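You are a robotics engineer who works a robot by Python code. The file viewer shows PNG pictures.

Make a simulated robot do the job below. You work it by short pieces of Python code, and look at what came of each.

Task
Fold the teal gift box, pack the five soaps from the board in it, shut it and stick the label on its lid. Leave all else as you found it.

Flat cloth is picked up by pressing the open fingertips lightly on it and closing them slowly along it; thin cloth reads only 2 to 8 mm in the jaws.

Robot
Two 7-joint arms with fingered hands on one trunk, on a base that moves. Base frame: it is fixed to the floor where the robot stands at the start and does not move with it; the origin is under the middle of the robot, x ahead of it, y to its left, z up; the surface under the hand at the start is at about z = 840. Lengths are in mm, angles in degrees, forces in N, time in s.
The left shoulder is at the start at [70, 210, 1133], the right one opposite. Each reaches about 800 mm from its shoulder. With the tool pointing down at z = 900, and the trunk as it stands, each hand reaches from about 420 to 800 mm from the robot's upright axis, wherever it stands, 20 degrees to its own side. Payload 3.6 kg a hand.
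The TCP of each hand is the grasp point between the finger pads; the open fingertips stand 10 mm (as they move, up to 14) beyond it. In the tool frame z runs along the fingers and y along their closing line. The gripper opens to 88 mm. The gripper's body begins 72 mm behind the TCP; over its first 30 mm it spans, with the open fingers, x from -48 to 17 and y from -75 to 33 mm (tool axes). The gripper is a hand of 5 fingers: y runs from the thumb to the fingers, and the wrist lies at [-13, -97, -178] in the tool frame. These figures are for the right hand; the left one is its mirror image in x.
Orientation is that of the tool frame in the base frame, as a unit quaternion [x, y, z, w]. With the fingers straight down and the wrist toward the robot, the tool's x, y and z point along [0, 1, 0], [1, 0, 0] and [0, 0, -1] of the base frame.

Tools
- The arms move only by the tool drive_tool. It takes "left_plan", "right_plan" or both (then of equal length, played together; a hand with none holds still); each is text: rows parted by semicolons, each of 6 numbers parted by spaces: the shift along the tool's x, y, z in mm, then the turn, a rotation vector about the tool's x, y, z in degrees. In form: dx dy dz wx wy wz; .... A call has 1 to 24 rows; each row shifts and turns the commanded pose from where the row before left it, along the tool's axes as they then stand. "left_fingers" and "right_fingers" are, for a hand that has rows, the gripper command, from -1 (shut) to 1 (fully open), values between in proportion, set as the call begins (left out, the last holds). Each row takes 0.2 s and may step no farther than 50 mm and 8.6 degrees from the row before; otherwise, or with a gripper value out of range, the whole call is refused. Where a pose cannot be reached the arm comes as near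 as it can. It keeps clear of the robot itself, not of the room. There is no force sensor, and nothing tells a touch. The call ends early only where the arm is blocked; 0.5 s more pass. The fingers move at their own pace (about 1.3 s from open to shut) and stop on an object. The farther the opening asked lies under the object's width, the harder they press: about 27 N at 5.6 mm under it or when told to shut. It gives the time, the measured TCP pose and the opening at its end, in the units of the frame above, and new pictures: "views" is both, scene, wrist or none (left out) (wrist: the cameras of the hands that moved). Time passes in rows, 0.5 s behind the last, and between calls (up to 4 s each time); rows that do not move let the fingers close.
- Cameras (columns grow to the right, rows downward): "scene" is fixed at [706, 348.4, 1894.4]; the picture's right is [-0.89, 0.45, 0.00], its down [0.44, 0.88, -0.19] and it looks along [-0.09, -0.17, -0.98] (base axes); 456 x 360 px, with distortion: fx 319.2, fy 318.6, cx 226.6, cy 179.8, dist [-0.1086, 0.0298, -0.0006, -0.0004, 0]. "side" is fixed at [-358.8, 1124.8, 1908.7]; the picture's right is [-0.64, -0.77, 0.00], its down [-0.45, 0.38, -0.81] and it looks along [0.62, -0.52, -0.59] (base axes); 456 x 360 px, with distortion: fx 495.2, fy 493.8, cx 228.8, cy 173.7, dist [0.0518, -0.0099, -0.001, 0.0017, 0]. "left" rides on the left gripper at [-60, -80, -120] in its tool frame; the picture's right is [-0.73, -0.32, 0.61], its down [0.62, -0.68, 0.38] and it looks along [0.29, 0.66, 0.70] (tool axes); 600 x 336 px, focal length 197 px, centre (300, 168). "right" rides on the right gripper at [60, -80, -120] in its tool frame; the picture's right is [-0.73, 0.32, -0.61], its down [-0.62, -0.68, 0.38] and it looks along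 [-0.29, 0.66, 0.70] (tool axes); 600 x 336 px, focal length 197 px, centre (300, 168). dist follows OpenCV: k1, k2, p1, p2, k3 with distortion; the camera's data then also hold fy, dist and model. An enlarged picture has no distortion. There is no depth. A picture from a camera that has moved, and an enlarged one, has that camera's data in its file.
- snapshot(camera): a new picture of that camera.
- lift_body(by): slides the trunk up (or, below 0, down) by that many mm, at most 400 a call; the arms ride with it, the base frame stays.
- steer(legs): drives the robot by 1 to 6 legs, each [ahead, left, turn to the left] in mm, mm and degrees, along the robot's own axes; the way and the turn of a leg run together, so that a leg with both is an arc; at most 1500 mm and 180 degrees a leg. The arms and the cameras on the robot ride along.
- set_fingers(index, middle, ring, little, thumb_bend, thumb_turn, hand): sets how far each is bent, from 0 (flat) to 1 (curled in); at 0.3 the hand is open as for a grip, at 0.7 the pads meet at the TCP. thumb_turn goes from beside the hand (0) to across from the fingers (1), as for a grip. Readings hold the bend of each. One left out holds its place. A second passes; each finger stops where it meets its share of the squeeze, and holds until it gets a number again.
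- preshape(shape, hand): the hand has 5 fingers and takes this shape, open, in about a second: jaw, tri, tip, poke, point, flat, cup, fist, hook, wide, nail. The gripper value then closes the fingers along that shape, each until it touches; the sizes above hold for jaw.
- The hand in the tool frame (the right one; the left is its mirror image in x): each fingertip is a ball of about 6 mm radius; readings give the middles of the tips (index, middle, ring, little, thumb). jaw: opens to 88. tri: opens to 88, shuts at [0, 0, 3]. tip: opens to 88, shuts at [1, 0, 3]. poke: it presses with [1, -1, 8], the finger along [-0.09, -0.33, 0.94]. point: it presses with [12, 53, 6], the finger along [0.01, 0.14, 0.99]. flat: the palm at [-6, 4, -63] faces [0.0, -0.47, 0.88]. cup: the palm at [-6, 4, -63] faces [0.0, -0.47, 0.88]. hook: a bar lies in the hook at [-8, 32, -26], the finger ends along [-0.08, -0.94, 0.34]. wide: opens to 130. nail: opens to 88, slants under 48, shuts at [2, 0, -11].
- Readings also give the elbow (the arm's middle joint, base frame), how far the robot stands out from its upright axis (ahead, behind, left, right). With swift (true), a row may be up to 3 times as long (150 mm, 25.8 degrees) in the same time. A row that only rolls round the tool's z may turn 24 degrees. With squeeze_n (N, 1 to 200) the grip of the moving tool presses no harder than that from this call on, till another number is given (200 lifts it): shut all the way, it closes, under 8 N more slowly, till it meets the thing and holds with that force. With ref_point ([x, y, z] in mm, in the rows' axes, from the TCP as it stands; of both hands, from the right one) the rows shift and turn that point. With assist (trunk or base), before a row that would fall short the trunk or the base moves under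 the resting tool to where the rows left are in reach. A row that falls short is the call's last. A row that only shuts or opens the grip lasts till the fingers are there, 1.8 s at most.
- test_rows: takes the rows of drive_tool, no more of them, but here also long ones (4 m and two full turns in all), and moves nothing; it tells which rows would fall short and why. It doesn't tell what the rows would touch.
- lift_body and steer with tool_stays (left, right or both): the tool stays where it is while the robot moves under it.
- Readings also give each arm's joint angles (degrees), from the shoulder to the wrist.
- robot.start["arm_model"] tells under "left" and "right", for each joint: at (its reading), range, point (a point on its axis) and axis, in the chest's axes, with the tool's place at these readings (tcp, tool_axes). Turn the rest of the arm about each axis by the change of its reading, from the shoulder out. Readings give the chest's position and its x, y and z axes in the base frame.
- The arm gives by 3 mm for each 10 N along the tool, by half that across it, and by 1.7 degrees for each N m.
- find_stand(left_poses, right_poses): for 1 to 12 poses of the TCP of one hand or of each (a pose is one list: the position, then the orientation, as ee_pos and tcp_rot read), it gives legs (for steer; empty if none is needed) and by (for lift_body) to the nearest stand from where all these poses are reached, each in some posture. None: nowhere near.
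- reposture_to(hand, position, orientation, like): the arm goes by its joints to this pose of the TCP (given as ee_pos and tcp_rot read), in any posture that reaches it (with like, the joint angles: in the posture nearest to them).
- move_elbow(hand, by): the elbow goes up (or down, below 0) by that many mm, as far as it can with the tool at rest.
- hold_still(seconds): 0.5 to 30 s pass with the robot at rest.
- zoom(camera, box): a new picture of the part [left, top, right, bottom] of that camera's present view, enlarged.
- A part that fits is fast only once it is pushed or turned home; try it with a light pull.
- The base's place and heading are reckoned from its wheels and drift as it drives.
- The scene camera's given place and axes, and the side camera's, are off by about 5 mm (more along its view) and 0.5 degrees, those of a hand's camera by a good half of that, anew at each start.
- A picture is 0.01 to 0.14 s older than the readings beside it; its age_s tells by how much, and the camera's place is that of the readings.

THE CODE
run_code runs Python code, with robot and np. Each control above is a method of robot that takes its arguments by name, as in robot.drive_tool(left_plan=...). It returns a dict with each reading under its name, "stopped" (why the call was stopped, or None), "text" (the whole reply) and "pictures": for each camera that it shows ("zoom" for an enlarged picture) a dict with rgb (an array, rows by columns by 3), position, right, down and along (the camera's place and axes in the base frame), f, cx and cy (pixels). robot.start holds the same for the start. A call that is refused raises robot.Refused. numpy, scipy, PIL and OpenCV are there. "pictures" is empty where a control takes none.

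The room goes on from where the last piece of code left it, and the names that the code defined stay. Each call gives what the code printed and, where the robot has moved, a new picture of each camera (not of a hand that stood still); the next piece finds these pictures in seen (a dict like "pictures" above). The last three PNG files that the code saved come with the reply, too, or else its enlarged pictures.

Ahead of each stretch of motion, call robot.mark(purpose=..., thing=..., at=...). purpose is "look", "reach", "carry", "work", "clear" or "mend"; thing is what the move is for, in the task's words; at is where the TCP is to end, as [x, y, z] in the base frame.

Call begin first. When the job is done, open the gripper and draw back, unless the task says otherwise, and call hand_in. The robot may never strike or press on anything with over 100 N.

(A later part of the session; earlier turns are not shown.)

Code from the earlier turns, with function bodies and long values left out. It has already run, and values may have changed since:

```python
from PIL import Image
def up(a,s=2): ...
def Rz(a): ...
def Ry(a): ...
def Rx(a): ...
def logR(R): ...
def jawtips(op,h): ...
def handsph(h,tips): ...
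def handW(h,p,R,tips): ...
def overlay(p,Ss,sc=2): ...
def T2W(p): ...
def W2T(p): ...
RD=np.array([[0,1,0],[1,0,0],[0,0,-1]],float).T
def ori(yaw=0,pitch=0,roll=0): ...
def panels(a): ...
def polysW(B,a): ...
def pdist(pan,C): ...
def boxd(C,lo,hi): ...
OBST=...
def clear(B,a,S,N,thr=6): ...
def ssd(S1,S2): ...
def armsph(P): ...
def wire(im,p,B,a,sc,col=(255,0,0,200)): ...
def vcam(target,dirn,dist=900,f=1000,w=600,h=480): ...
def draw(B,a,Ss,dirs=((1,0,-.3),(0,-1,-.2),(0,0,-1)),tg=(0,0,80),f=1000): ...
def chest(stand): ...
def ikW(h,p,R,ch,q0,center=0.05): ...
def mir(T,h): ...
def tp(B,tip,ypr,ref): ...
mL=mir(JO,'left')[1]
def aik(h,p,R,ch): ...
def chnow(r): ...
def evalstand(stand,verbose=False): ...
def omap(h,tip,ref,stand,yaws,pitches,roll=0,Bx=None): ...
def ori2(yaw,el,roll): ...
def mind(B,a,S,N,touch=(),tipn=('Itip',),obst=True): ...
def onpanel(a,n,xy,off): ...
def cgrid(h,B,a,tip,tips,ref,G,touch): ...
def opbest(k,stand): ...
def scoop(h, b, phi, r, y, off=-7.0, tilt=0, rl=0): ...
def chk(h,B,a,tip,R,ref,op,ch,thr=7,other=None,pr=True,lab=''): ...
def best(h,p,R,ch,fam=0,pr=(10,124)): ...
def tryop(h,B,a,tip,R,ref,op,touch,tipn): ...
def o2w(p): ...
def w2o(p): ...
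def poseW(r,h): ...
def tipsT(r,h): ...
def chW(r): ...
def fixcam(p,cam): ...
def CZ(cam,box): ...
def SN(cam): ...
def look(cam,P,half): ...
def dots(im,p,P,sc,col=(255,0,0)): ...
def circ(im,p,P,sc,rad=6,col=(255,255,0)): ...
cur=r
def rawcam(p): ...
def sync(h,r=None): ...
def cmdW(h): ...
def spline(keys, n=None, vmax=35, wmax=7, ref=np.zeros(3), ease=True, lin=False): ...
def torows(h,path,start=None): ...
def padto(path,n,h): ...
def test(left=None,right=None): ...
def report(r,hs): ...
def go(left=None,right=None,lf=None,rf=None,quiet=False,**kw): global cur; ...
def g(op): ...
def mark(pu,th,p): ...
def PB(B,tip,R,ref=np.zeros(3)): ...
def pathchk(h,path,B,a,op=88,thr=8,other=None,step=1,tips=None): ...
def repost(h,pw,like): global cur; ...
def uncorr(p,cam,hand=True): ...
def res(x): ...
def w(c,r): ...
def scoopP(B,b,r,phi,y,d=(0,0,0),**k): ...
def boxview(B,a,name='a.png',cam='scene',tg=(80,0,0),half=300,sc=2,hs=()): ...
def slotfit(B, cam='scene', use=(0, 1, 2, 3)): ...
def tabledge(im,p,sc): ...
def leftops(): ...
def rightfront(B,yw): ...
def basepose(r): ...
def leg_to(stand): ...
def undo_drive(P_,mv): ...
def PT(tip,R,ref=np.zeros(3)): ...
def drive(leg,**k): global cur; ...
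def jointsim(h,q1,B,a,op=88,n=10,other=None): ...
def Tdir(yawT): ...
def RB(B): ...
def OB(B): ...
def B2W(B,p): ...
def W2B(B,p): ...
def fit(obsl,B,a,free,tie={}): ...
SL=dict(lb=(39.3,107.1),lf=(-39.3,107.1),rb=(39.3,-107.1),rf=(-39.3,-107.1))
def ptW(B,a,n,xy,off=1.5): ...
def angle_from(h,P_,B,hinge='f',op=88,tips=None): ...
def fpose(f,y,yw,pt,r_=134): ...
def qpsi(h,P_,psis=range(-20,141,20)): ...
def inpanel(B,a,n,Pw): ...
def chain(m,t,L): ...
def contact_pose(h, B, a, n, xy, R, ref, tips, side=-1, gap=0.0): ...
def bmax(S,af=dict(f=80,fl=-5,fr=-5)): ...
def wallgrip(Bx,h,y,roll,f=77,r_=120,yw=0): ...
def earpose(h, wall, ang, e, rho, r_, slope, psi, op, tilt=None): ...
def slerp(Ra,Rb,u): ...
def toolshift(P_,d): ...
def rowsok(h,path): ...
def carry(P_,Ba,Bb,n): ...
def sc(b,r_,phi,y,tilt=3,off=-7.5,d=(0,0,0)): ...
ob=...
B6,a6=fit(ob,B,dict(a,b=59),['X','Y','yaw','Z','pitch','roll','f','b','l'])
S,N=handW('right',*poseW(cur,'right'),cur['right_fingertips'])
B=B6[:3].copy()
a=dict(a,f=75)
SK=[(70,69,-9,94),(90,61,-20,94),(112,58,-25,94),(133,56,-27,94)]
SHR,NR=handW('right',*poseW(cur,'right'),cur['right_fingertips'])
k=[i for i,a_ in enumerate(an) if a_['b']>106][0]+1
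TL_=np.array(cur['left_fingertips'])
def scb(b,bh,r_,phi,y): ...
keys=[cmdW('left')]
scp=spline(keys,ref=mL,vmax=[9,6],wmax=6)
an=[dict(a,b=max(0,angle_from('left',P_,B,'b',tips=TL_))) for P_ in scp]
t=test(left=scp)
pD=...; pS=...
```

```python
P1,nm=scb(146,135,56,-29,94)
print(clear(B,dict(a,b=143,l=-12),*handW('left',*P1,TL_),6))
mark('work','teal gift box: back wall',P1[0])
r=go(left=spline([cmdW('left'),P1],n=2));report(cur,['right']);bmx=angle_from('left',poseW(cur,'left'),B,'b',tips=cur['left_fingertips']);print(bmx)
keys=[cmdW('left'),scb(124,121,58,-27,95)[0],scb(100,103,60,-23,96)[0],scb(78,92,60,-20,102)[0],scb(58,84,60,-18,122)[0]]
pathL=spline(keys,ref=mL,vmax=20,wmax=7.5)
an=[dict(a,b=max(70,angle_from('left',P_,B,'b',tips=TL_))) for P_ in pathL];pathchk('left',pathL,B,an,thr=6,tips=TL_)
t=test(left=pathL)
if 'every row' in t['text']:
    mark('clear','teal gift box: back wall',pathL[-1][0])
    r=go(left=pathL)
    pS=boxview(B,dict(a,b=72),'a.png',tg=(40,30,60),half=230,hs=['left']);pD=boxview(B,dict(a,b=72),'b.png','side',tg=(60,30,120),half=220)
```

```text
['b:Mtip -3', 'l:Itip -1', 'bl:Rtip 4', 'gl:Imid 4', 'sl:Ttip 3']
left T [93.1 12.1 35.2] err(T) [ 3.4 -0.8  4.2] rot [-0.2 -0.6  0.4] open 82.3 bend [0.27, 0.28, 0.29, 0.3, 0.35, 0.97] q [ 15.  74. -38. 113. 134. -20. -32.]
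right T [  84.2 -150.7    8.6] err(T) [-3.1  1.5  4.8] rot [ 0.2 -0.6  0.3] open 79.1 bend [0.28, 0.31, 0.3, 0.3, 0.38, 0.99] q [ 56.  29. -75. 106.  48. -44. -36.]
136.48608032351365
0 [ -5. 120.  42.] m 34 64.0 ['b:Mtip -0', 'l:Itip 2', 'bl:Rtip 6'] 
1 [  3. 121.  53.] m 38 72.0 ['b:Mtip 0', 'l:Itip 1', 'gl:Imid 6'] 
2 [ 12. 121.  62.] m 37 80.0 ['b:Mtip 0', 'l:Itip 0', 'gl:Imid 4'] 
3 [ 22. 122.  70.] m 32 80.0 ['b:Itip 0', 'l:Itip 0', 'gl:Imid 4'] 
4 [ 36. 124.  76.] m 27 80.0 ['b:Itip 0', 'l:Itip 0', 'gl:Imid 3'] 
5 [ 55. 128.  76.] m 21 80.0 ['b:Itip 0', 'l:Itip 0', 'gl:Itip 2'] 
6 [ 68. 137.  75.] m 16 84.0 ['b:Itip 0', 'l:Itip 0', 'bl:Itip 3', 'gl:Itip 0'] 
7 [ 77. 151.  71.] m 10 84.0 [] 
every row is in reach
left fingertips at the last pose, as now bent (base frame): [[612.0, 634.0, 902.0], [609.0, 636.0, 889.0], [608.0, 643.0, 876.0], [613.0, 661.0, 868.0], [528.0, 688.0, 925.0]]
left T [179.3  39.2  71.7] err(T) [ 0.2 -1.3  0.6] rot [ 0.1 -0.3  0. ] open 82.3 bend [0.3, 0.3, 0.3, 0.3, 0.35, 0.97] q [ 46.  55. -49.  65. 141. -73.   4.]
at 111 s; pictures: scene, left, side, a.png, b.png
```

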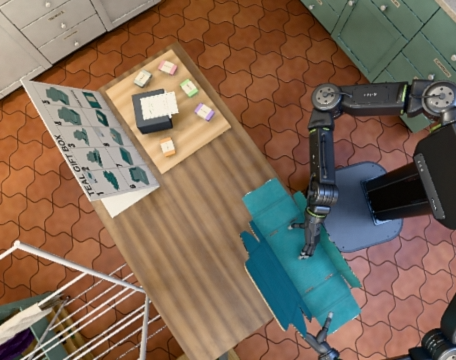

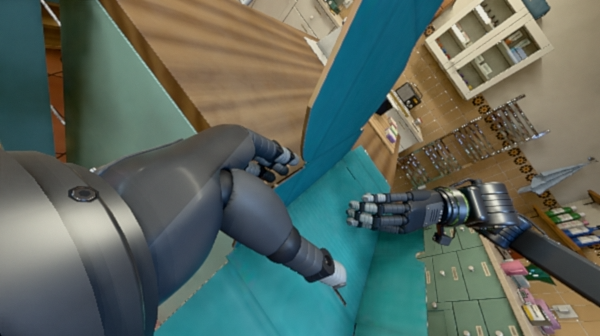

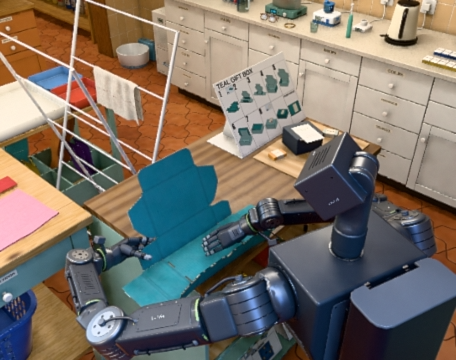

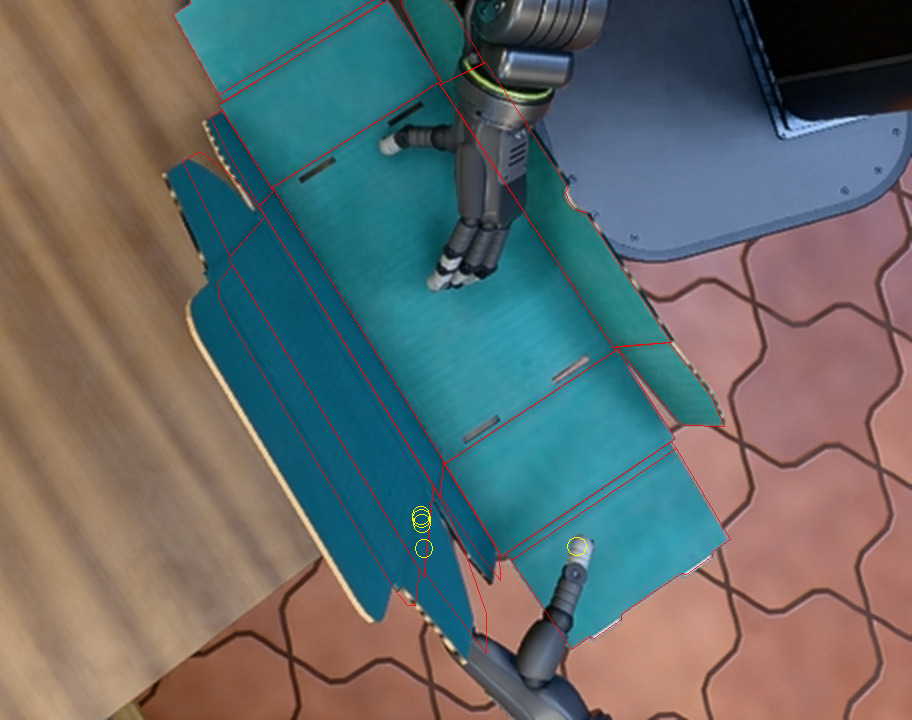

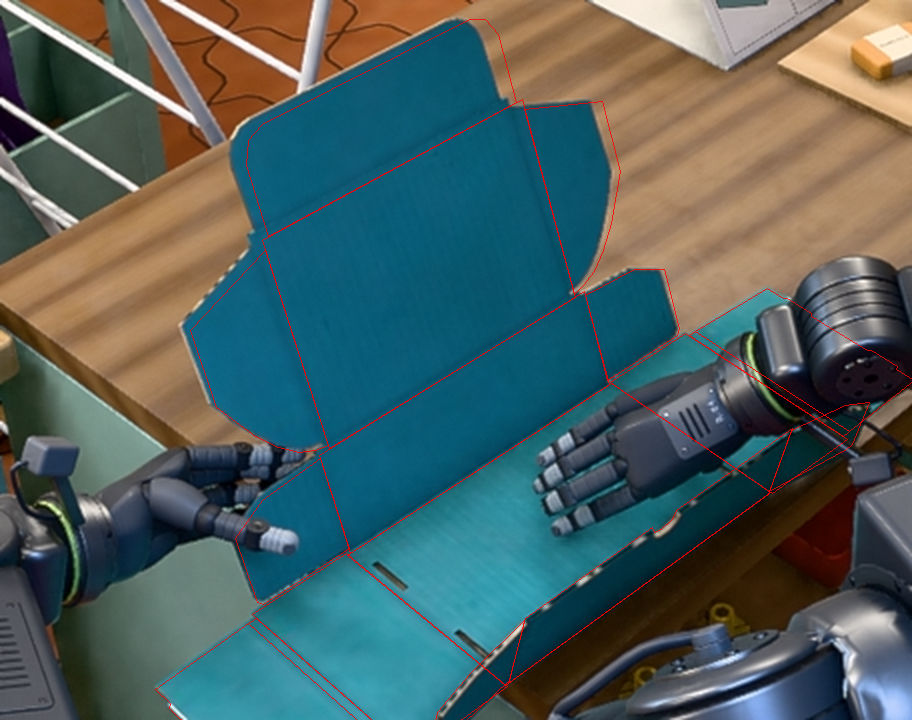

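```python
import inspect
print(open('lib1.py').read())
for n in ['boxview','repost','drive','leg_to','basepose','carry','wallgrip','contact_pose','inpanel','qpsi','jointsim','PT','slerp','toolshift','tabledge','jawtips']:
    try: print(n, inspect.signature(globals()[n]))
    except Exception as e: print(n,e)
pS=look('scene',B2W(B,(20,0,50)),260);pD=look('side',B2W(B,(20,0,80)),260)
Image.fromarray(pS['rgb']).resize((912,720),Image.LANCZOS).save('a.png')
Image.fromarray(pD['rgb']).resize((912,720),Image.LANCZOS).save('b.png')
Image.fromarray(SN('left')['rgb']).resize((1200,672),Image.LANCZOS).save('c.png')
print(pS['rgb'].shape)
```

```text
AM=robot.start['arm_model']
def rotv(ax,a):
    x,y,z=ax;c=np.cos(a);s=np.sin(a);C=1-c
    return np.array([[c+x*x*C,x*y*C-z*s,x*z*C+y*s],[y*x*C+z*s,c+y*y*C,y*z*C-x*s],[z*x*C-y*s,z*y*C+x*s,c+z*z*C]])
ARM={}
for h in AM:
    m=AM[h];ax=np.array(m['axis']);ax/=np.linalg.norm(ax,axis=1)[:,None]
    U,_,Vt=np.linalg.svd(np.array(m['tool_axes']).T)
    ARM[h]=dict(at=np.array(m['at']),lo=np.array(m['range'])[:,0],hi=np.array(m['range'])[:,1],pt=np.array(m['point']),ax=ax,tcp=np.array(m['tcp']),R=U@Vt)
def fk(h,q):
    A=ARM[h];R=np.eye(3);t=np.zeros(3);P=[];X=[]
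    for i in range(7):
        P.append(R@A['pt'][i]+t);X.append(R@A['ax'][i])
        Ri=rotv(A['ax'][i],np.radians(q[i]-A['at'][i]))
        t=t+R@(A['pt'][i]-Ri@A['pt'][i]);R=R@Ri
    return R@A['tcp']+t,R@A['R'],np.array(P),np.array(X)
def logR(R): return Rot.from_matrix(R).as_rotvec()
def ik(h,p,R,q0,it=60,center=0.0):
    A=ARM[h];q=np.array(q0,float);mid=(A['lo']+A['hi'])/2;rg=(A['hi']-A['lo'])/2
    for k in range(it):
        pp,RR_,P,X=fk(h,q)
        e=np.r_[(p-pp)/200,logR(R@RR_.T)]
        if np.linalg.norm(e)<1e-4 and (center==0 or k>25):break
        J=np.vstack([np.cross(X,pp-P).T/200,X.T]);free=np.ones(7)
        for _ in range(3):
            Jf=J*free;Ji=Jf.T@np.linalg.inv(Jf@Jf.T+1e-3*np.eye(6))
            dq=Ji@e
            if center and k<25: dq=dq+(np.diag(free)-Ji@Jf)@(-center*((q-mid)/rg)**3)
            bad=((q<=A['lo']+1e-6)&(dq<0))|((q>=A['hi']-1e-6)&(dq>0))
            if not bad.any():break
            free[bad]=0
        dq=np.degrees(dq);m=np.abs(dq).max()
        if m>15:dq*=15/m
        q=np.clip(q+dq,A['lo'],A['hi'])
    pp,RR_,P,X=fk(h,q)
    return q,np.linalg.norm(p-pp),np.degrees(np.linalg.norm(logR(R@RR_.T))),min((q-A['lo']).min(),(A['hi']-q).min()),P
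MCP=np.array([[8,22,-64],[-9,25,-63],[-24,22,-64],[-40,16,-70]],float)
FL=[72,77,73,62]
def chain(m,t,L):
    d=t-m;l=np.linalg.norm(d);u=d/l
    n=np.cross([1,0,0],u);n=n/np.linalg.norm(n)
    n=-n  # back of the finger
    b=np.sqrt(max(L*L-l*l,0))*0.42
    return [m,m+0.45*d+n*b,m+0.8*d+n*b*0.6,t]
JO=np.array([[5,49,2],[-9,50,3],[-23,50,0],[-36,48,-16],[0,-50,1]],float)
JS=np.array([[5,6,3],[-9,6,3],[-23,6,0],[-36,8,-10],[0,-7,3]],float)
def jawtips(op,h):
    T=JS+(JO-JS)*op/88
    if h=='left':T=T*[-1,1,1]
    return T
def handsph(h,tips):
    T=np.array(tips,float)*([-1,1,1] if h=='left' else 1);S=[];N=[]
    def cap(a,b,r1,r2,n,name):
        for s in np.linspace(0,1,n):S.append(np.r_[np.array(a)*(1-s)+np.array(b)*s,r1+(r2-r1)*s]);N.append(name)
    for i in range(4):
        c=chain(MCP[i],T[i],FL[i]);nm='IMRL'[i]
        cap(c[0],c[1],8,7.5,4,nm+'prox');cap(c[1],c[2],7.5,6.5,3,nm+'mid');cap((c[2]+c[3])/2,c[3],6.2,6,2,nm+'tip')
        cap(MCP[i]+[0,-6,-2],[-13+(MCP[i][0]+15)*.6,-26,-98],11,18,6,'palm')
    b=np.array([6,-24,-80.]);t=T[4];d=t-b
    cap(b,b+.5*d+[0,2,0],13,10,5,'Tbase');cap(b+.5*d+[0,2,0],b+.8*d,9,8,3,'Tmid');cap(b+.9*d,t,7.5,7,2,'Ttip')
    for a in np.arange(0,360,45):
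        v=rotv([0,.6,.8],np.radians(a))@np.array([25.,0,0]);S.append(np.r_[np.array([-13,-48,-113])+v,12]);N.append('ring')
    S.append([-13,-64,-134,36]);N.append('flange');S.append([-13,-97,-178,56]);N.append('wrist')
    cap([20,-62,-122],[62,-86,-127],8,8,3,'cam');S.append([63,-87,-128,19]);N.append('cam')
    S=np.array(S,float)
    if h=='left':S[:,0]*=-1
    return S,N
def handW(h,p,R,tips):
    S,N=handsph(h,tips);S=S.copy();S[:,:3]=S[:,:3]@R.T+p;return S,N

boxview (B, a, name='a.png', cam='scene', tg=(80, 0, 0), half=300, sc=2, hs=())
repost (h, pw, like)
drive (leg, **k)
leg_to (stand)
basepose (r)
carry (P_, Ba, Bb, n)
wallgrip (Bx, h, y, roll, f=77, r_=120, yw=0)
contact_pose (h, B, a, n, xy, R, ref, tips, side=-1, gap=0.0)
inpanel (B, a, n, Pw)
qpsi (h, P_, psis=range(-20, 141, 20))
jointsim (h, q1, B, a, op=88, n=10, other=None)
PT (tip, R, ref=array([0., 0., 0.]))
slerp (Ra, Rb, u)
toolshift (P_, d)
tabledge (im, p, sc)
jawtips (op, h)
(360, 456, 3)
at 115 s; pictures: a.png, b.png, c.png
```

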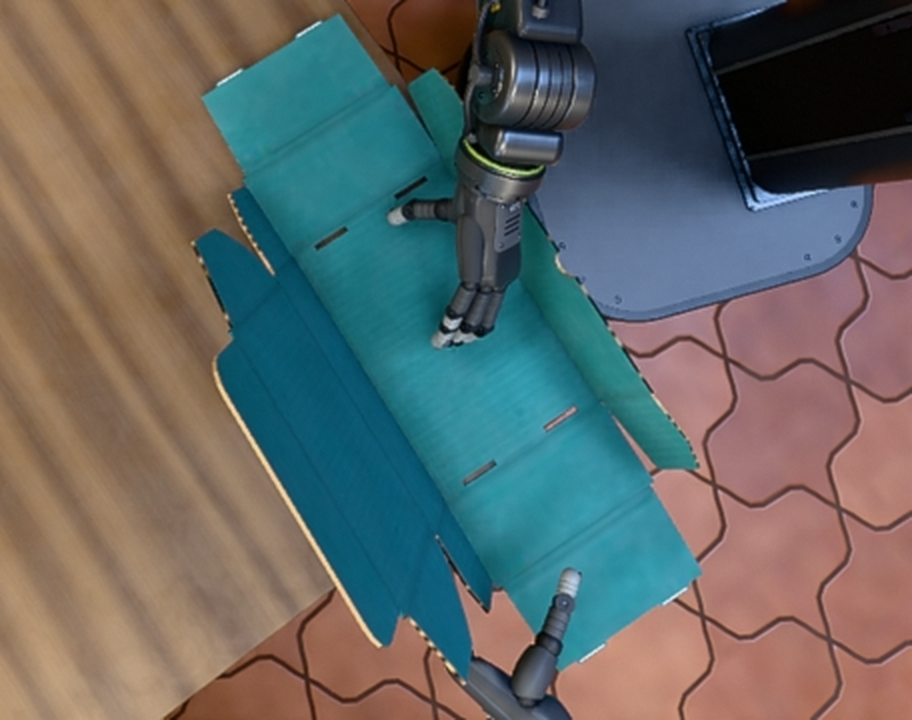

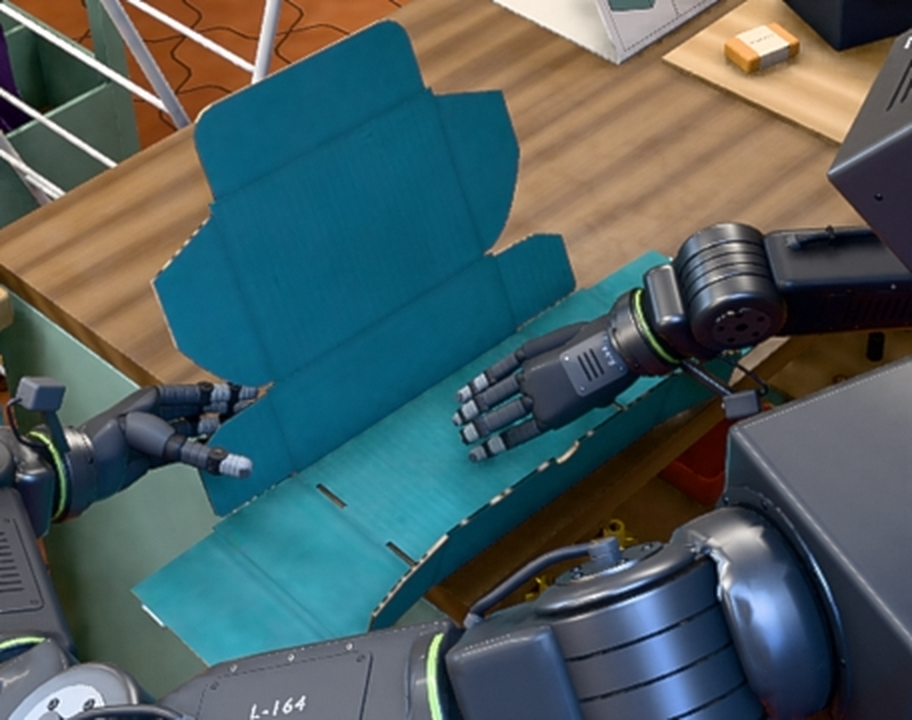

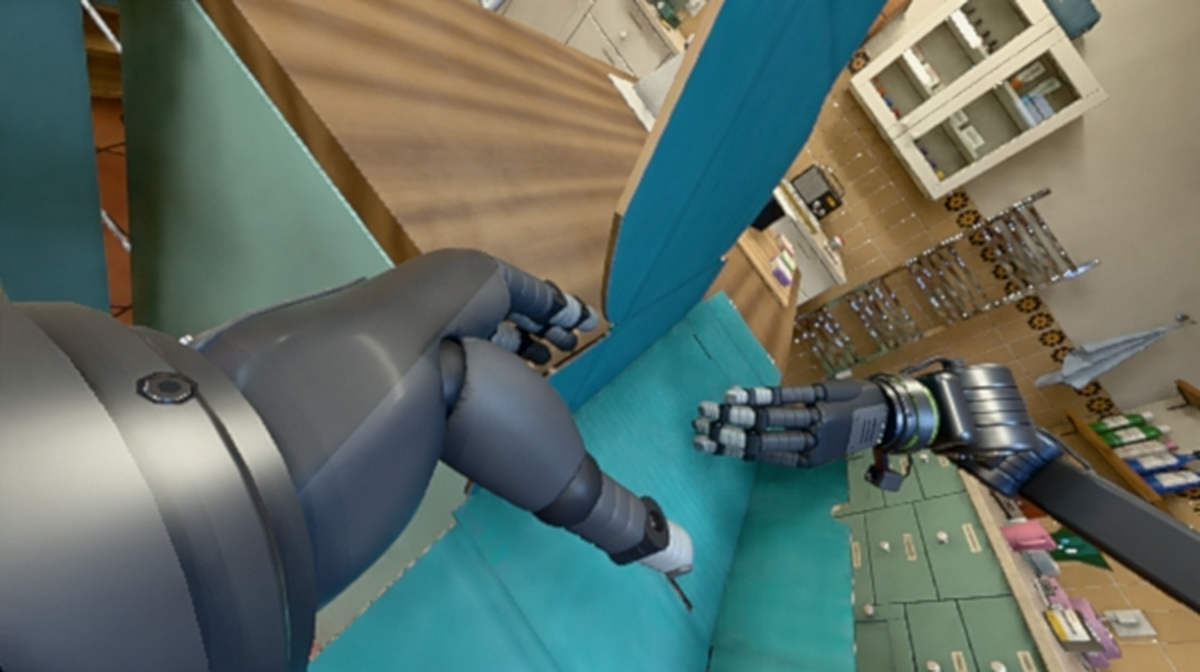

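```python
B=slotfit(B)
a=dict(f=75,fl=-7,fr=-7,b=69,l=-3)
wire(up(pS,2),pS,B,a,2).save('a.png')
wire(up(pD,2),pD,B,a,2).save('b.png')
print(W2B(B,tipsT(cur,'left')),W2B(B,tipsT(cur,'right')))
print(RB(B).T@poseW(cur,'left')[1])
```

```text
fit [  95.  -106.8   -3.1] {} res [0.2 0.2 0.1 0.3]
Traceback (most recent call last):
  File "code82", line 3, in <module>
    wire(up(pS,2),pS,B,a,2).save('a.png')
         ~~^^^^^^
  File "code2", line 6, in up
    im=Image.fromarray(a); return im.resize((int(im.width*s),int(im.height*s)),Image.LANCZOS)
AttributeError: 'dict' object has no attribute '__array_interface__'
at 118 s; pictures: 405_zoom.png, 407_zoom.png, 409_zoom.png
```

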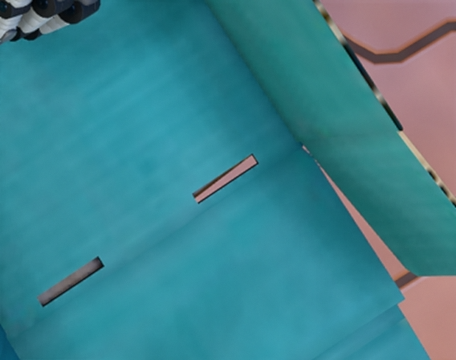

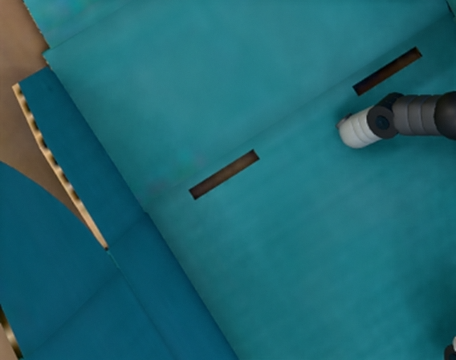

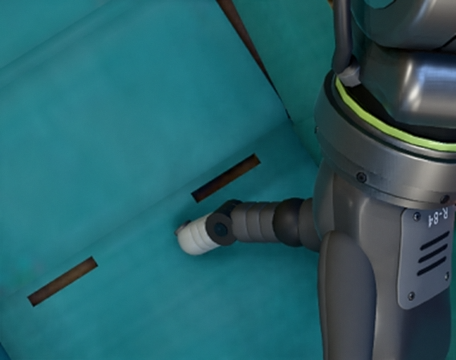

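```python
wire(up(pS['rgb'],2),pS,B,a,2).save('a.png')
wire(up(pD['rgb'],2),pD,B,a,2).save('b.png')
print(W2B(B,tipsT(cur,'left')),W2B(B,tipsT(cur,'right')))
print(RB(B).T@poseW(cur,'left')[1])
S1,N1=handW('left',*poseW(cur,'left'),np.array(cur['left_fingertips']));S2,N2=handW('right',*poseW(cur,'right'),np.array(cur['right_fingertips']))
draw(B,a,[S1,S2],tg=(0,80,80)).save('c.png')
```

```text
[[113.3 118.   62.6]
 [111.2 120.2  48.9]
 [112.6 128.4  37. ]
 [119.9 145.3  26.8]
 [ 38.1 178.9  84.6]] [[ -5.6   7.3   5.4]
 [  7.4   2.   14. ]
 [ 16.    3.7  24.1]
 [ 15.   -1.   44.9]
 [-12.5 -92.9   8.1]]
[[-0.1  0.8 -0.6]
 [ 0.3 -0.6 -0.7]
 [-0.9 -0.3 -0.2]]
at 118 s; pictures: a.png, b.png, c.png
```

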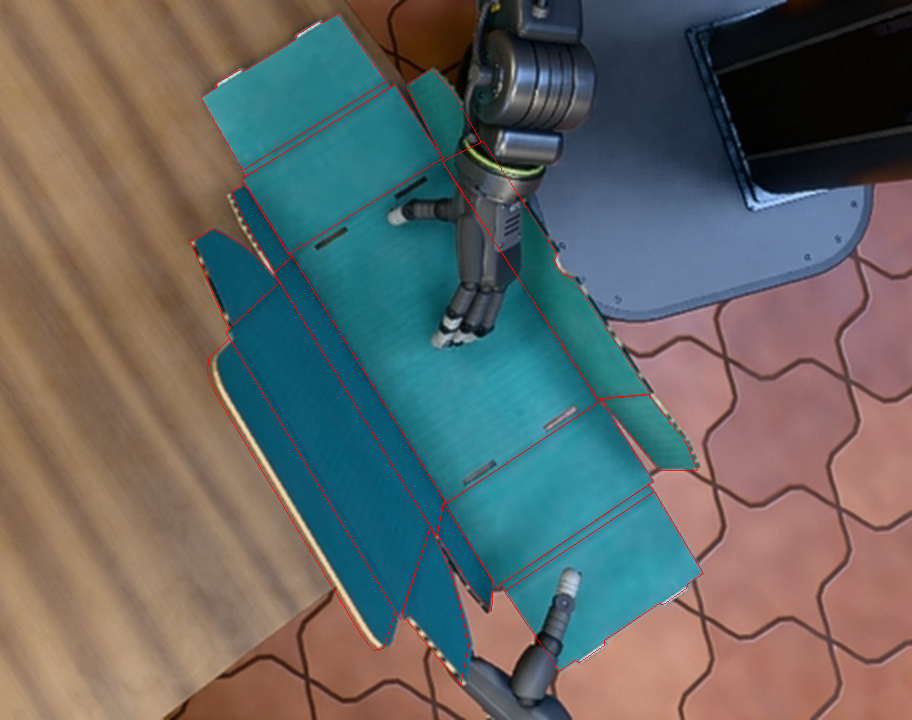

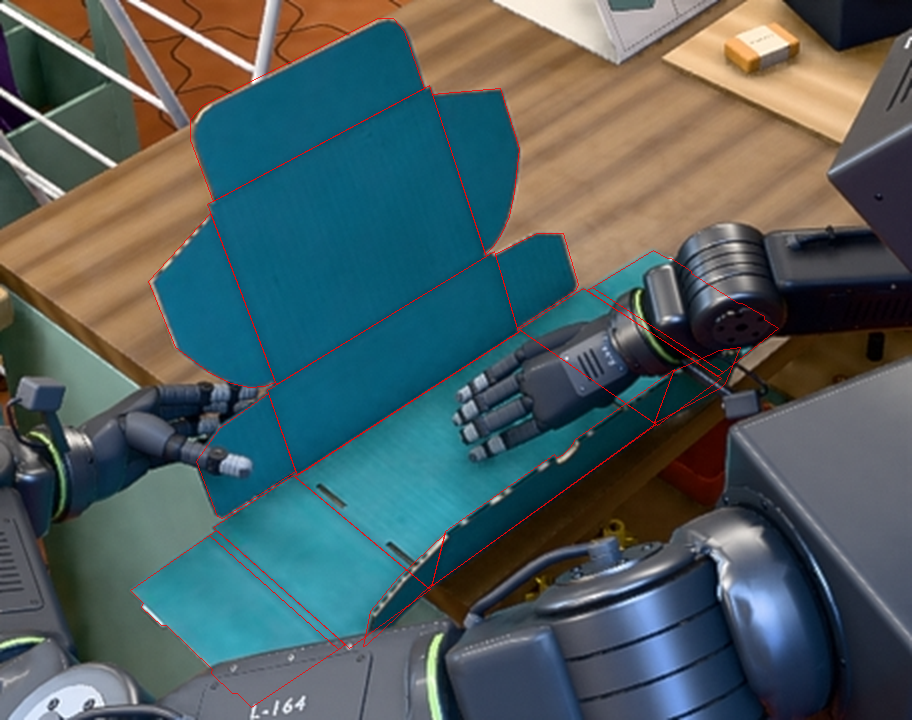

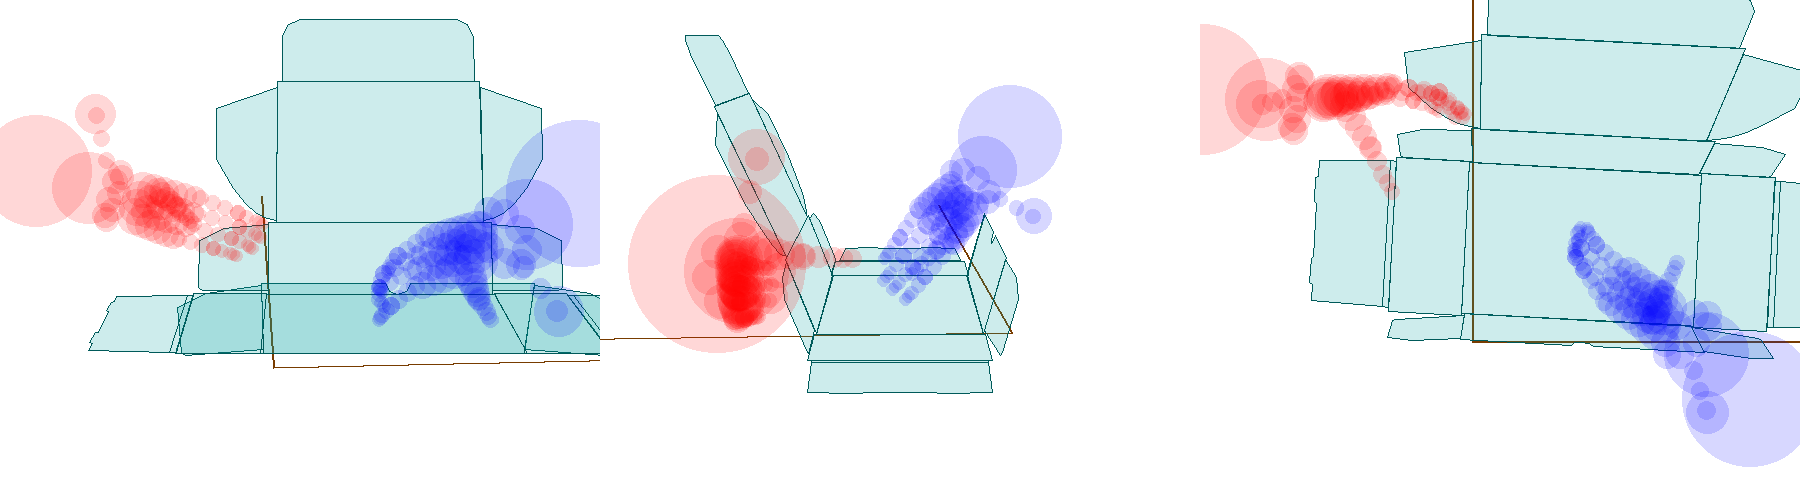

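```python
a=dict(f=75,fl=-7,fr=-7,b=70,l=-3)
ch=chW(cur);print('chest',W2T(ch[0]),basepose(cur))
SR,NR=handW('right',*poseW(cur,'right'),np.array(cur['right_fingertips']))
for slope,psi,r_ in [(10,0,46),(15,0,44),(15,-15,44),(15,15,44),(20,0,40)]:
    print('--- back',slope,psi,r_)
    for e,rho,op in [(-5,45,88),(30,45,88),(60,45,88),(90,42,88),(120,42,88),(140,42,60),(168,42,20)]:
        tip,R,ref=earpose('left','b',70,e,rho,r_,slope,psi,op)
        chk('left',B,{**a,'bl':e},tip,R,ref,op,ch,other=SR,lab=str(e))
```

```text
chest [-407.8  -31.3  290.5] (array([ -4. , 501.6,  -0.1]), np.float64(-11.888264130817756))
--- back 10 0 46
-5 [101. 155.  41.] m 44 [ 24.  51. -25.  77. 118. -37.  30.] 64.0 ['bl:Ttip -1'] 161
30 [ 75. 154.  50.] m 47 [ 18.  55. -24.  86. 117. -33.  34.] 68.0 ['bl:Ttip -1'] 148
60 [ 57. 140.  57.] m 50 [ 14.  56. -21.  92. 111. -31.  41.] 68.0 ['bl:Ttip -0'] 130
90 [ 50. 119.  59.] m 49 [ 13.  53. -20.  95. 102. -31.  48.] 64.0 ['bl:Ttip -0', 'table:Rtip 4'] 109
120 [52. 97. 59.] m 48 [ 15.  49. -21.  96.  94. -31.  54.] 60.0 ['bl:Ttip -0', 'table:Rmid -3'] 89
140 [59. 84. 56.] m 46 [ 14.  46. -18.  98.  88. -33.  58.] 56.0 ['bl:Ttip -1', 'table:Ltip -5'] 81
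168 [74. 72. 50.] m 45 [ 13.  43. -16.  99.  83. -35.  61.] 52.0 ['b:Tbase 7', 'bl:Ttip -1', 'table:Lmid -0'] 80
--- back 15 0 44
-5 [100. 155.  39.] m 44 [ 27.  53. -31.  77. 116. -37.  32.] 68.0 ['bl:Ttip -0'] 160
30 [ 74. 154.  48.] m 48 [ 22.  58. -29.  86. 115. -33.  36.] 72.0 ['bl:Ttip -0'] 148
60 [ 56. 140.  55.] m 51 [ 21.  61. -32.  93. 113. -28.  41.] 76.0 ['bl:Ttip -0'] 130
90 [ 50. 119.  57.] m 48 [ 17.  56. -25.  96.  99. -31.  51.] 68.0 ['bl:Ttip -0', 'table:Rtip 6'] 108
120 [51. 97. 57.] m 48 [ 19.  52. -25.  96.  92. -32.  57.] 64.0 ['bl:Ttip -1', 'table:Rtip -4'] 88
140 [58. 84. 54.] m 46 [ 17.  50. -23.  98.  86. -34.  61.] 60.0 ['bl:Ttip -1', 'table:Ltip -5'] 80
168 [73. 72. 49.] m 45 [ 18.  49. -25.  99.  83. -33.  64.] 60.0 ['b:Tbase 7', 'bl:Ttip -1', 'table:Lmid 0'] 79
--- back 15 -15 44
-5 [100. 155.  39.] m 26 [ 42.  49. -46.  58. 138. -54.   9.] 72.0 ['bl:Ttip -0', 'table:Mtip 7'] 160
30 [ 74. 154.  48.] m 29 [ 35.  53. -40.  70. 135. -50.  14.] 72.0 ['bl:Ttip -0'] 148
60 [ 56. 140.  55.] m 33 [ 28.  53. -32.  78. 128. -48.  20.] 68.0 ['bl:Ttip -0', 'table:Rtip 1'] 130
90 [ 50. 119.  57.] m 36 [ 28.  53. -34.  81. 125. -45.  24.] 68.0 ['bl:Ttip -0', 'table:Rmid -3'] 108
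120 [51. 97. 57.] m 39 [ 31.  51. -38.  82. 124. -42.  25.] 68.0 ['bl:Ttip -1', 'table:Ltip -13'] 88
140 [58. 84. 54.] m 41 [ 31.  51. -38.  84. 123. -40.  27.] 68.0 ['b:Tbase 6', 'bl:Ttip -1', 'table:Lmid -7'] 80
168 [73. 72. 49.] m 42 [ 31.  51. -39.  85. 122. -39.  28.] 68.0 ['b:Tbase -4', 'l:Tbase 6', 'bl:Tbase -4', 'gl:Tbase 6', 'table:Lprox -3'] 79
--- back 15 15 44
-5 [100. 155.  39.] m 52 [ 17.  56. -24.  92.  78. -28.  72.] 68.0 ['bl:Tmid -2'] 160
30 [ 74. 154.  48.] m 44 [  7.  52. -10. 100.  70. -35.  74.] 60.0 ['bl:Ttip -0'] 148
60 [ 56. 140.  55.] m 39 [  4.  46.  -3. 105.  63. -41.  77.] 52.0 ['bl:Ttip -0'] 130
90 [ 50. 119.  57.] m 36 [  4.  42.  -4. 108.  57. -44.  80.] 48.0 ['bl:Ttip -1'] 108
120 [51. 97. 57.] m 36 [  7.  42.  -8. 108.  52. -43.  85.] 48.0 ['bl:Ttip -1'] 88
140 [58. 84. 54.] m 34 [  8.  38.  -8. 110.  48. -46.  87.] 44.0 ['bl:Ttip -1', 'table:Rtip 4'] 80
168 [73. 72. 49.] m 33 [  9.  38. -11. 111.  45. -46.  91.] 44.0 ['b:Ltip 3', 'bl:Ttip -1', 'table:Lmid 4'] 79
--- back 20 0 40
-5 [ 99. 155.  35.] m 46 [ 34.  58. -43.  78. 118. -35.  32.] 76.0 ['bl:Ttip -1'] 159
30 [ 73. 154.  44.] m 48 [ 27.  61. -36.  87. 113. -33.  39.] 76.0 ['bl:Ttip -0'] 147
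60 [ 55. 140.  51.] m 51 [ 27.  64. -40.  93. 111. -28.  44.] 80.0 ['bl:Ttip -1'] 129
90 [ 48. 119.  53.] m 48 [ 22.  59. -31.  96.  97. -32.  54.] 72.0 ['bl:Ttip -0', 'table:Mtip 6'] 107
120 [50. 97. 53.] m 48 [ 23.  55. -31.  96.  90. -33.  59.] 68.0 ['bl:Ttip -1', 'table:Rtip -7'] 87
140 [57. 84. 50.] m 46 [ 21.  53. -28.  98.  84. -35.  63.] 64.0 ['bl:Ttip -1', 'table:Ltip -7'] 78
168 [72. 72. 45.] m 45 [ 23.  52. -30.  99.  81. -35.  67.] 64.0 ['b:Tbase 7', 'bl:Ttip -1', 'gl:palm 5', 'table:Lmid -1'] 77
at 118 s; pictures: none, as the robot has not moved
```

```python
def Rside(h,slope,psi,tilt):
    s=1 if h=='left' else -1
    return Ry(tilt)@Rz(s*psi)@Rx(-s*(90-slope))@RD
def ear_touch(a,n,C,rad):
    # smallest ear angle (from -10 up) at which the ear lies clear on the far side of all spheres C (pushed from the outer face)
    best_=a.get(n,0)
    for e in np.arange(179,-12,-1.):
        pan=panels({**a,n:e})[n];d=pdist(pan,C)-rad
        if d.min()<0:return e+1
    return None
def mclear(B,a,S,N,skip=()):
    C=W2B(B,S[:,:3]);out={}
    for n,pan in panels(a).items():
        d=pdist(pan,C)-S[:,3]
        m=np.array([(n,x) not in skip and n not in skip for x in N])
        if m.any():
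            d=np.where(m,d,99);i=d.argmin();out[n+':'+N[i]]=d[i]
    C=W2T(S[:,:3])
    for n,(lo,hi) in OBST.items():
        d=boxd(C,lo,hi)-S[:,3];i=d.argmin();out[n+':'+N[i]]=d[i]
    return sorted([(round(float(v),1),k) for k,v in out.items()])
res=[]
for slope in (5,10,15):
  for z in (44,48,52):
    for tilt in (0,6,12):
      for psi in (0,6):
        R=Rside('left',slope,psi,tilt);w=[]
        for wall in (70,84):
            for (X,Y,op,e) in [(78,125,70,80),(78,95,70,120),(78,70,70,140),(78,70,10,168)]:
                if op==10 and wall==70: continue
                p,Rw=PB(B,(X,Y,z),R);S,N=handW('left',p,Rw,jawtips(op,'left'))
                sk=[('bl','Ttip'),('bl','Tmid')]+([('b',x) for x in('Itip','Mtip','Rtip','Ltip','Ttip')] if op==10 else [])
                w.append(mclear(B,{**a,'b':wall,'bl':e},S,N,sk)[0])
        res.append((min(w),slope,z,tilt,psi))
res.sort(reverse=True)
for r in res[:14]:print(r)
```

```text
((4.8, 'bl:Tbase'), 5, 52, 6, 0)
((4.4, 'sl:palm'), 5, 52, 6, 6)
((4.2, 'bl:Tbase'), 10, 48, 6, 0)
((4.0, 'b:Iprox'), 10, 48, 6, 6)
((3.3, 'table:Lmid'), 5, 52, 12, 0)
((3.1, 'il:wrist'), 10, 44, 0, 6)
((3.1, 'il:wrist'), 10, 44, 0, 0)
((3.0, 'gl:Iprox'), 10, 48, 0, 0)
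((3.0, 'b:Lmid'), 5, 52, 12, 6)
((2.9, 'b:Lmid'), 10, 52, 12, 6)
((2.9, 'b:Iprox'), 15, 44, 6, 6)
((2.7, 'bl:Ltip'), 15, 48, 12, 6)
((2.6, 'gl:palm'), 10, 52, 12, 0)
((2.6, 'gl:Iprox'), 10, 48, 0, 6)
at 118 s; pictures: none, as the robot has not moved
```

```python
RE=Rside('left',8,2,5);TH70=jawtips(70,'left')[4]
p0,R0=cmdW('left');R0b=RB(B).T@R0
keys=[(p0,R0)]+[PB(B,t,R,TH70) for t,R in [((72,200,70),slerp(R0b,RE,.5)),((103,196,55),slerp(R0b,RE,.9)),((107,170,50),RE),((94,156,50),RE),((70,153,52),RE),((50,141,53),RE),((39,118,53),RE),((37,70,53),RE)]]
path=spline(keys,vmax=[30,25,20,16,16,16,16,16],ref=TH70)
def earchk(h,path,n,op,aa,other=None):
    ch=chW(cur);e=aa.get(n,0)
    for i,(p,R) in enumerate(path):
        o=op[i] if np.ndim(op) else op
        S,N=handW(h,p,R,jawtips(o,h));C=W2B(B,S[:,:3])
        while (pdist(panels({**aa,n:e})[n],C)-S[:,3]).min()<0 and e<179:e+=1
        m,q,el,ps=best(h,p,R,ch)
        print(i,W2B(B,p).round(),'ear',e,'m',round(m),mclear(B,{**aa,n:e},S,N)[:3],'' if other is None else round(ssd(S,other)))
earchk('left',path,'bl',[82,76]+[70]*30,a,SR)
test(left=path)
```

```text
0 [ 85. 165.  70.] ear 0 m 13 [(17.1, 'bl:Itip'), (20.0, 'gl:Itip'), (28.2, 'b:Itip')] 162
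1 [ 95. 177.  67.] ear 0 m 17 [(27.5, 'bl:Itip'), (32.9, 'gl:Itip'), (47.9, 'b:Itip')] 181
2 [106. 186.  65.] ear 0 m 22 [(29.0, 'bl:Ttip'), (46.6, 'gl:Itip'), (59.9, 'il:palm')] 191
3 [118. 191.  61.] ear 0 m 27 [(19.4, 'bl:Ttip'), (57.4, 'il:Ttip'), (57.8, 'pl:Ttip')] 194
4 [135. 194.  55.] ear 0 m 33 [(10.5, 'bl:Ttip'), (54.0, 'sl:Ttip'), (54.2, 'il:Ttip')] 197
5 [145. 195.  50.] ear 0 m 38 [(10.0, 'bl:Ttip'), (45.9, 'il:ring'), (52.0, 'sl:Ttip')] 198
6 [148. 174.  47.] ear 0 m 44 [(6.0, 'bl:Ttip'), (26.9, 'il:ring'), (42.8, 'gl:Ttip')] 178
7 [137. 160.  47.] ear 6 m 46 [(0.5, 'bl:Ttip'), (21.1, 'il:ring'), (34.8, 'gl:Ttip')] 161
8 [121. 157.  48.] ear 27 m 48 [(0.7, 'bl:Ttip'), (17.6, 'il:ring'), (36.3, 'b:Ttip')] 151
9 [104. 153.  49.] ear 46 m 51 [(0.3, 'bl:Ttip'), (16.1, 'il:palm'), (39.8, 'b:Ttip')] 141
10 [ 90. 143.  50.] ear 65 m 47 [(0.7, 'bl:Ttip'), (12.5, 'il:palm'), (28.8, 'pl:palm')] 127
11 [ 82. 129.  50.] ear 83 m 44 [(0.3, 'bl:Ttip'), (9.6, 'il:palm'), (15.1, 'pl:palm')] 111
12 [ 79. 114.  50.] ear 100 m 43 [(0.1, 'bl:Ttip'), (8.1, 'sl:palm'), (8.6, 'il:palm')] 96
13 [78. 99. 50.] ear 115 m 42 [(0.2, 'bl:Ttip'), (7.0, 'sl:palm'), (8.6, 'table:Ltip')] 82
14 [78. 86. 50.] ear 127 m 42 [(0.5, 'bl:Ttip'), (6.7, 'table:Ltip'), (6.8, 'sl:palm')] 70
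15 [78. 73. 50.] ear 136 m 42 [(0.7, 'bl:Ttip'), (6.3, 'gl:Iprox'), (6.7, 'table:Ltip')] 58
every row is in reach
left fingertips at the last pose, as now bent (base frame): [[629.0, 588.0, 891.0], [628.0, 588.0, 877.0], [626.0, 594.0, 863.0], [620.0, 611.0, 853.0], [529.0, 577.0, 894.0]]
at 120 s; pictures: scene, side
```

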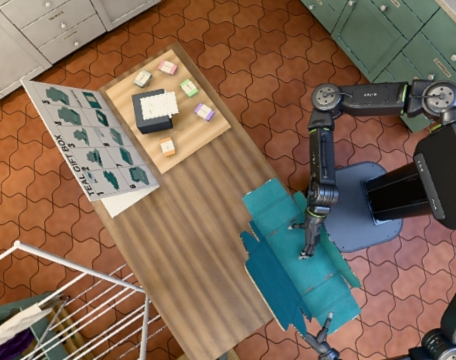

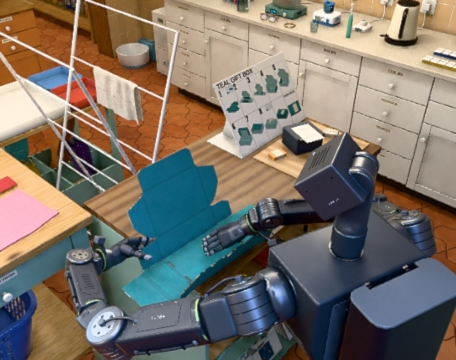

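```python
keys=[(p0,R0)]+[PB(B,t,R,TH70) for t,R in [((72,202,70),slerp(R0b,RE,.5)),((103,198,55),slerp(R0b,RE,.9)),((109,172,50),RE),((94,156,50),RE),((70,153,52),RE),((50,141,53),RE),((39,118,53),RE),((37,70,53),RE)]]
path=spline(keys,vmax=[28,22,18,14,14,14,14,14],ref=TH70)
mark('work','back-left ear of the gift box',path[-1][0])
go(left=path,lf=g(70))
print(W2B(B,tipsT(cur,'left')))
boxview(B,{**a,'bl':138},'a.png','scene',(40,90,30),130)
boxview(B,{**a,'bl':138},'b.png','side',(40,90,40),130)
```

```text
left T [178.6 -32.5  53.7] err(T) [1.8 5.8 4.1] rot [ 0.9  0.5 -0.6] open 71.6 bend [0.38, 0.38, 0.38, 0.38, 0.37, 0.98] q [ 22.  60. -44. 103. 131.  -3.  16.]
[[121.9  76.   54.4]
 [119.3  78.   41. ]
 [118.1  83.3  27.2]
 [117.9  98.   16.7]
 [ 38.4  73.8  58.5]]
at 126 s; pictures: scene, left, side, a.png, b.png
```

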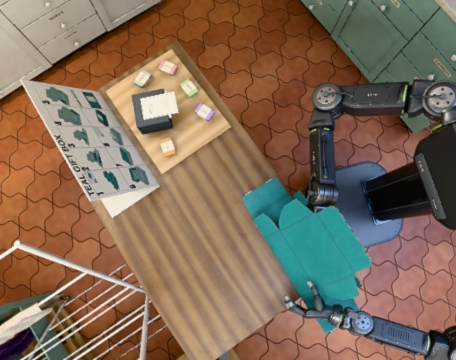

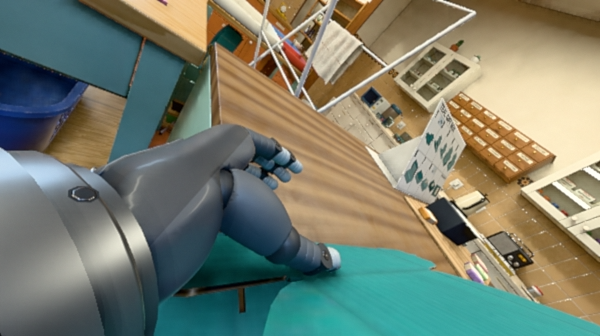

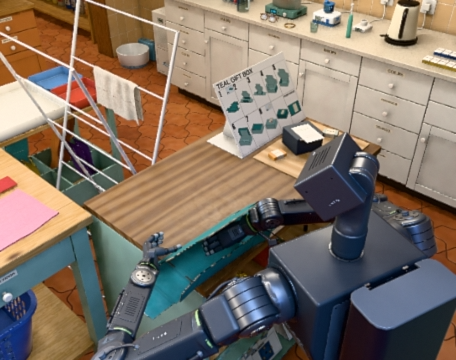

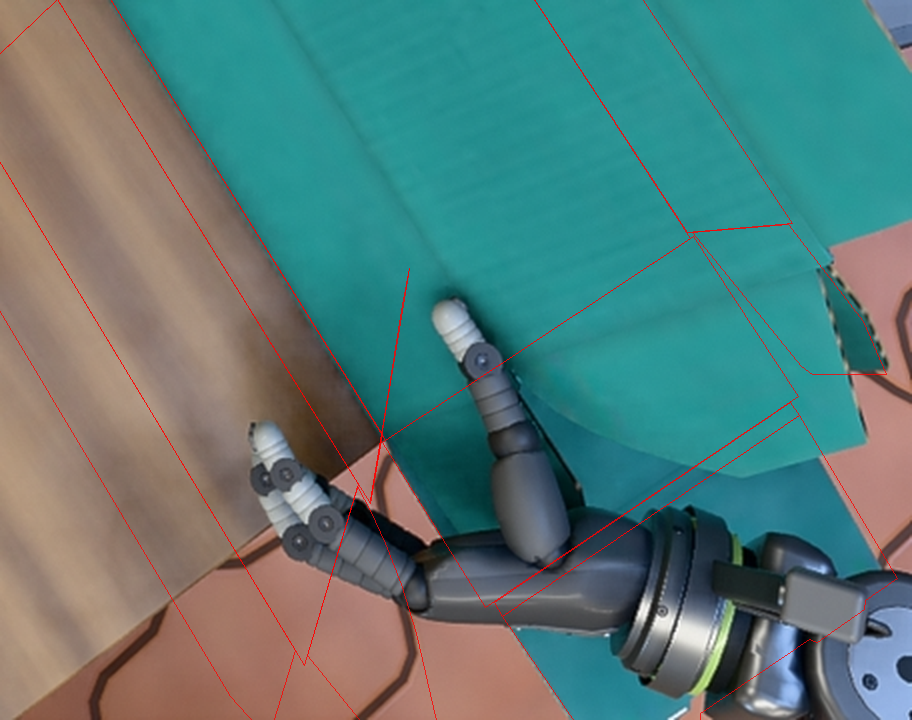

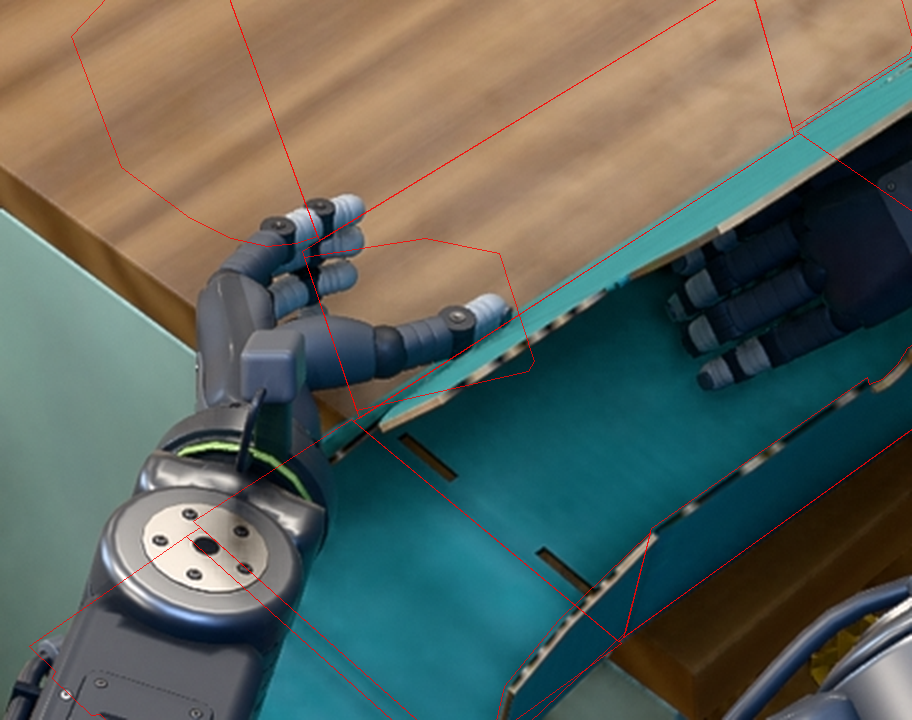

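```python
pS=look('scene',B2W(B,(20,140,30)),90);pD=look('side',B2W(B,(20,120,40)),90);pL=SN('left')
a2={**a,'b':137,'bl':0,'l':-3}
def ov(p,sc,aa,nm,Bx=None):
    im=wire(up(p['rgb'],sc),p,B if Bx is None else Bx,aa,sc);im.save(nm)
ov(pS,2,a2,'a.png');ov(pD,2,a2,'b.png');ov(pL,2,a2,'c.png')
print(cur['text'])
```

```text
t: 124.5
left_ee_pos: [577.6, 591.5, 894.3]
left_tcp_rot: [0.482, 0.589, -0.457, 0.461]
left_opening: 71.6
left_shape: jaw
left_bend: [0.38, 0.38, 0.38, 0.38, 0.37, 0.98]
left_fingertips: [[-5.2, 42.1, 3.0], [8.5, 40.8, 3.1], [23.0, 41.0, 0.1], [35.6, 42.2, -12.8], [-1.5, -41.5, 3.7]]
left_joint angles: [22.4, 60.2, -43.9, 102.9, 131.4, -2.7, 15.8]
left_elbow: [239.7, 932.7, 986.4]
right_ee_pos: [501.6, 460.6, 849.1]
right_tcp_rot: [0.017, 0.944, 0.01, 0.329]
right_opening: 78.9
right_shape: jaw
right_bend: [0.28, 0.31, 0.3, 0.3, 0.38, 1.0]
right_fingertips: [[4.3, 50.7, 1.5], [-10.5, 48.8, 2.9], [-23.3, 51.8, 0.3], [-36.0, 47.6, -16.4], [-2.0, -49.5, -0.3]]
right_joint angles: [57.0, 29.0, -76.1, 106.0, 48.7, -43.0, -35.1]
right_elbow: [235.6, 118.7, 985.4]
left joints allow a turn about the tool's z of: [90.0, 0.0]
trunk travel left (down, up): [-667.0, 273.0]
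robot x, y, heading: [-3.2, 507.1, -11.3]
stands out: [604.0, 267.0, 545.0, 397.0]
chest position: [-3.2, 507.8, 1132.1]
chest axes: [[0.9805, -0.1964, 0.0007], [0.1964, 0.9805, -0.0019], [-0.0003, 0.002, 1.0]]
at 128 s; pictures: a.png, b.png, c.png
```

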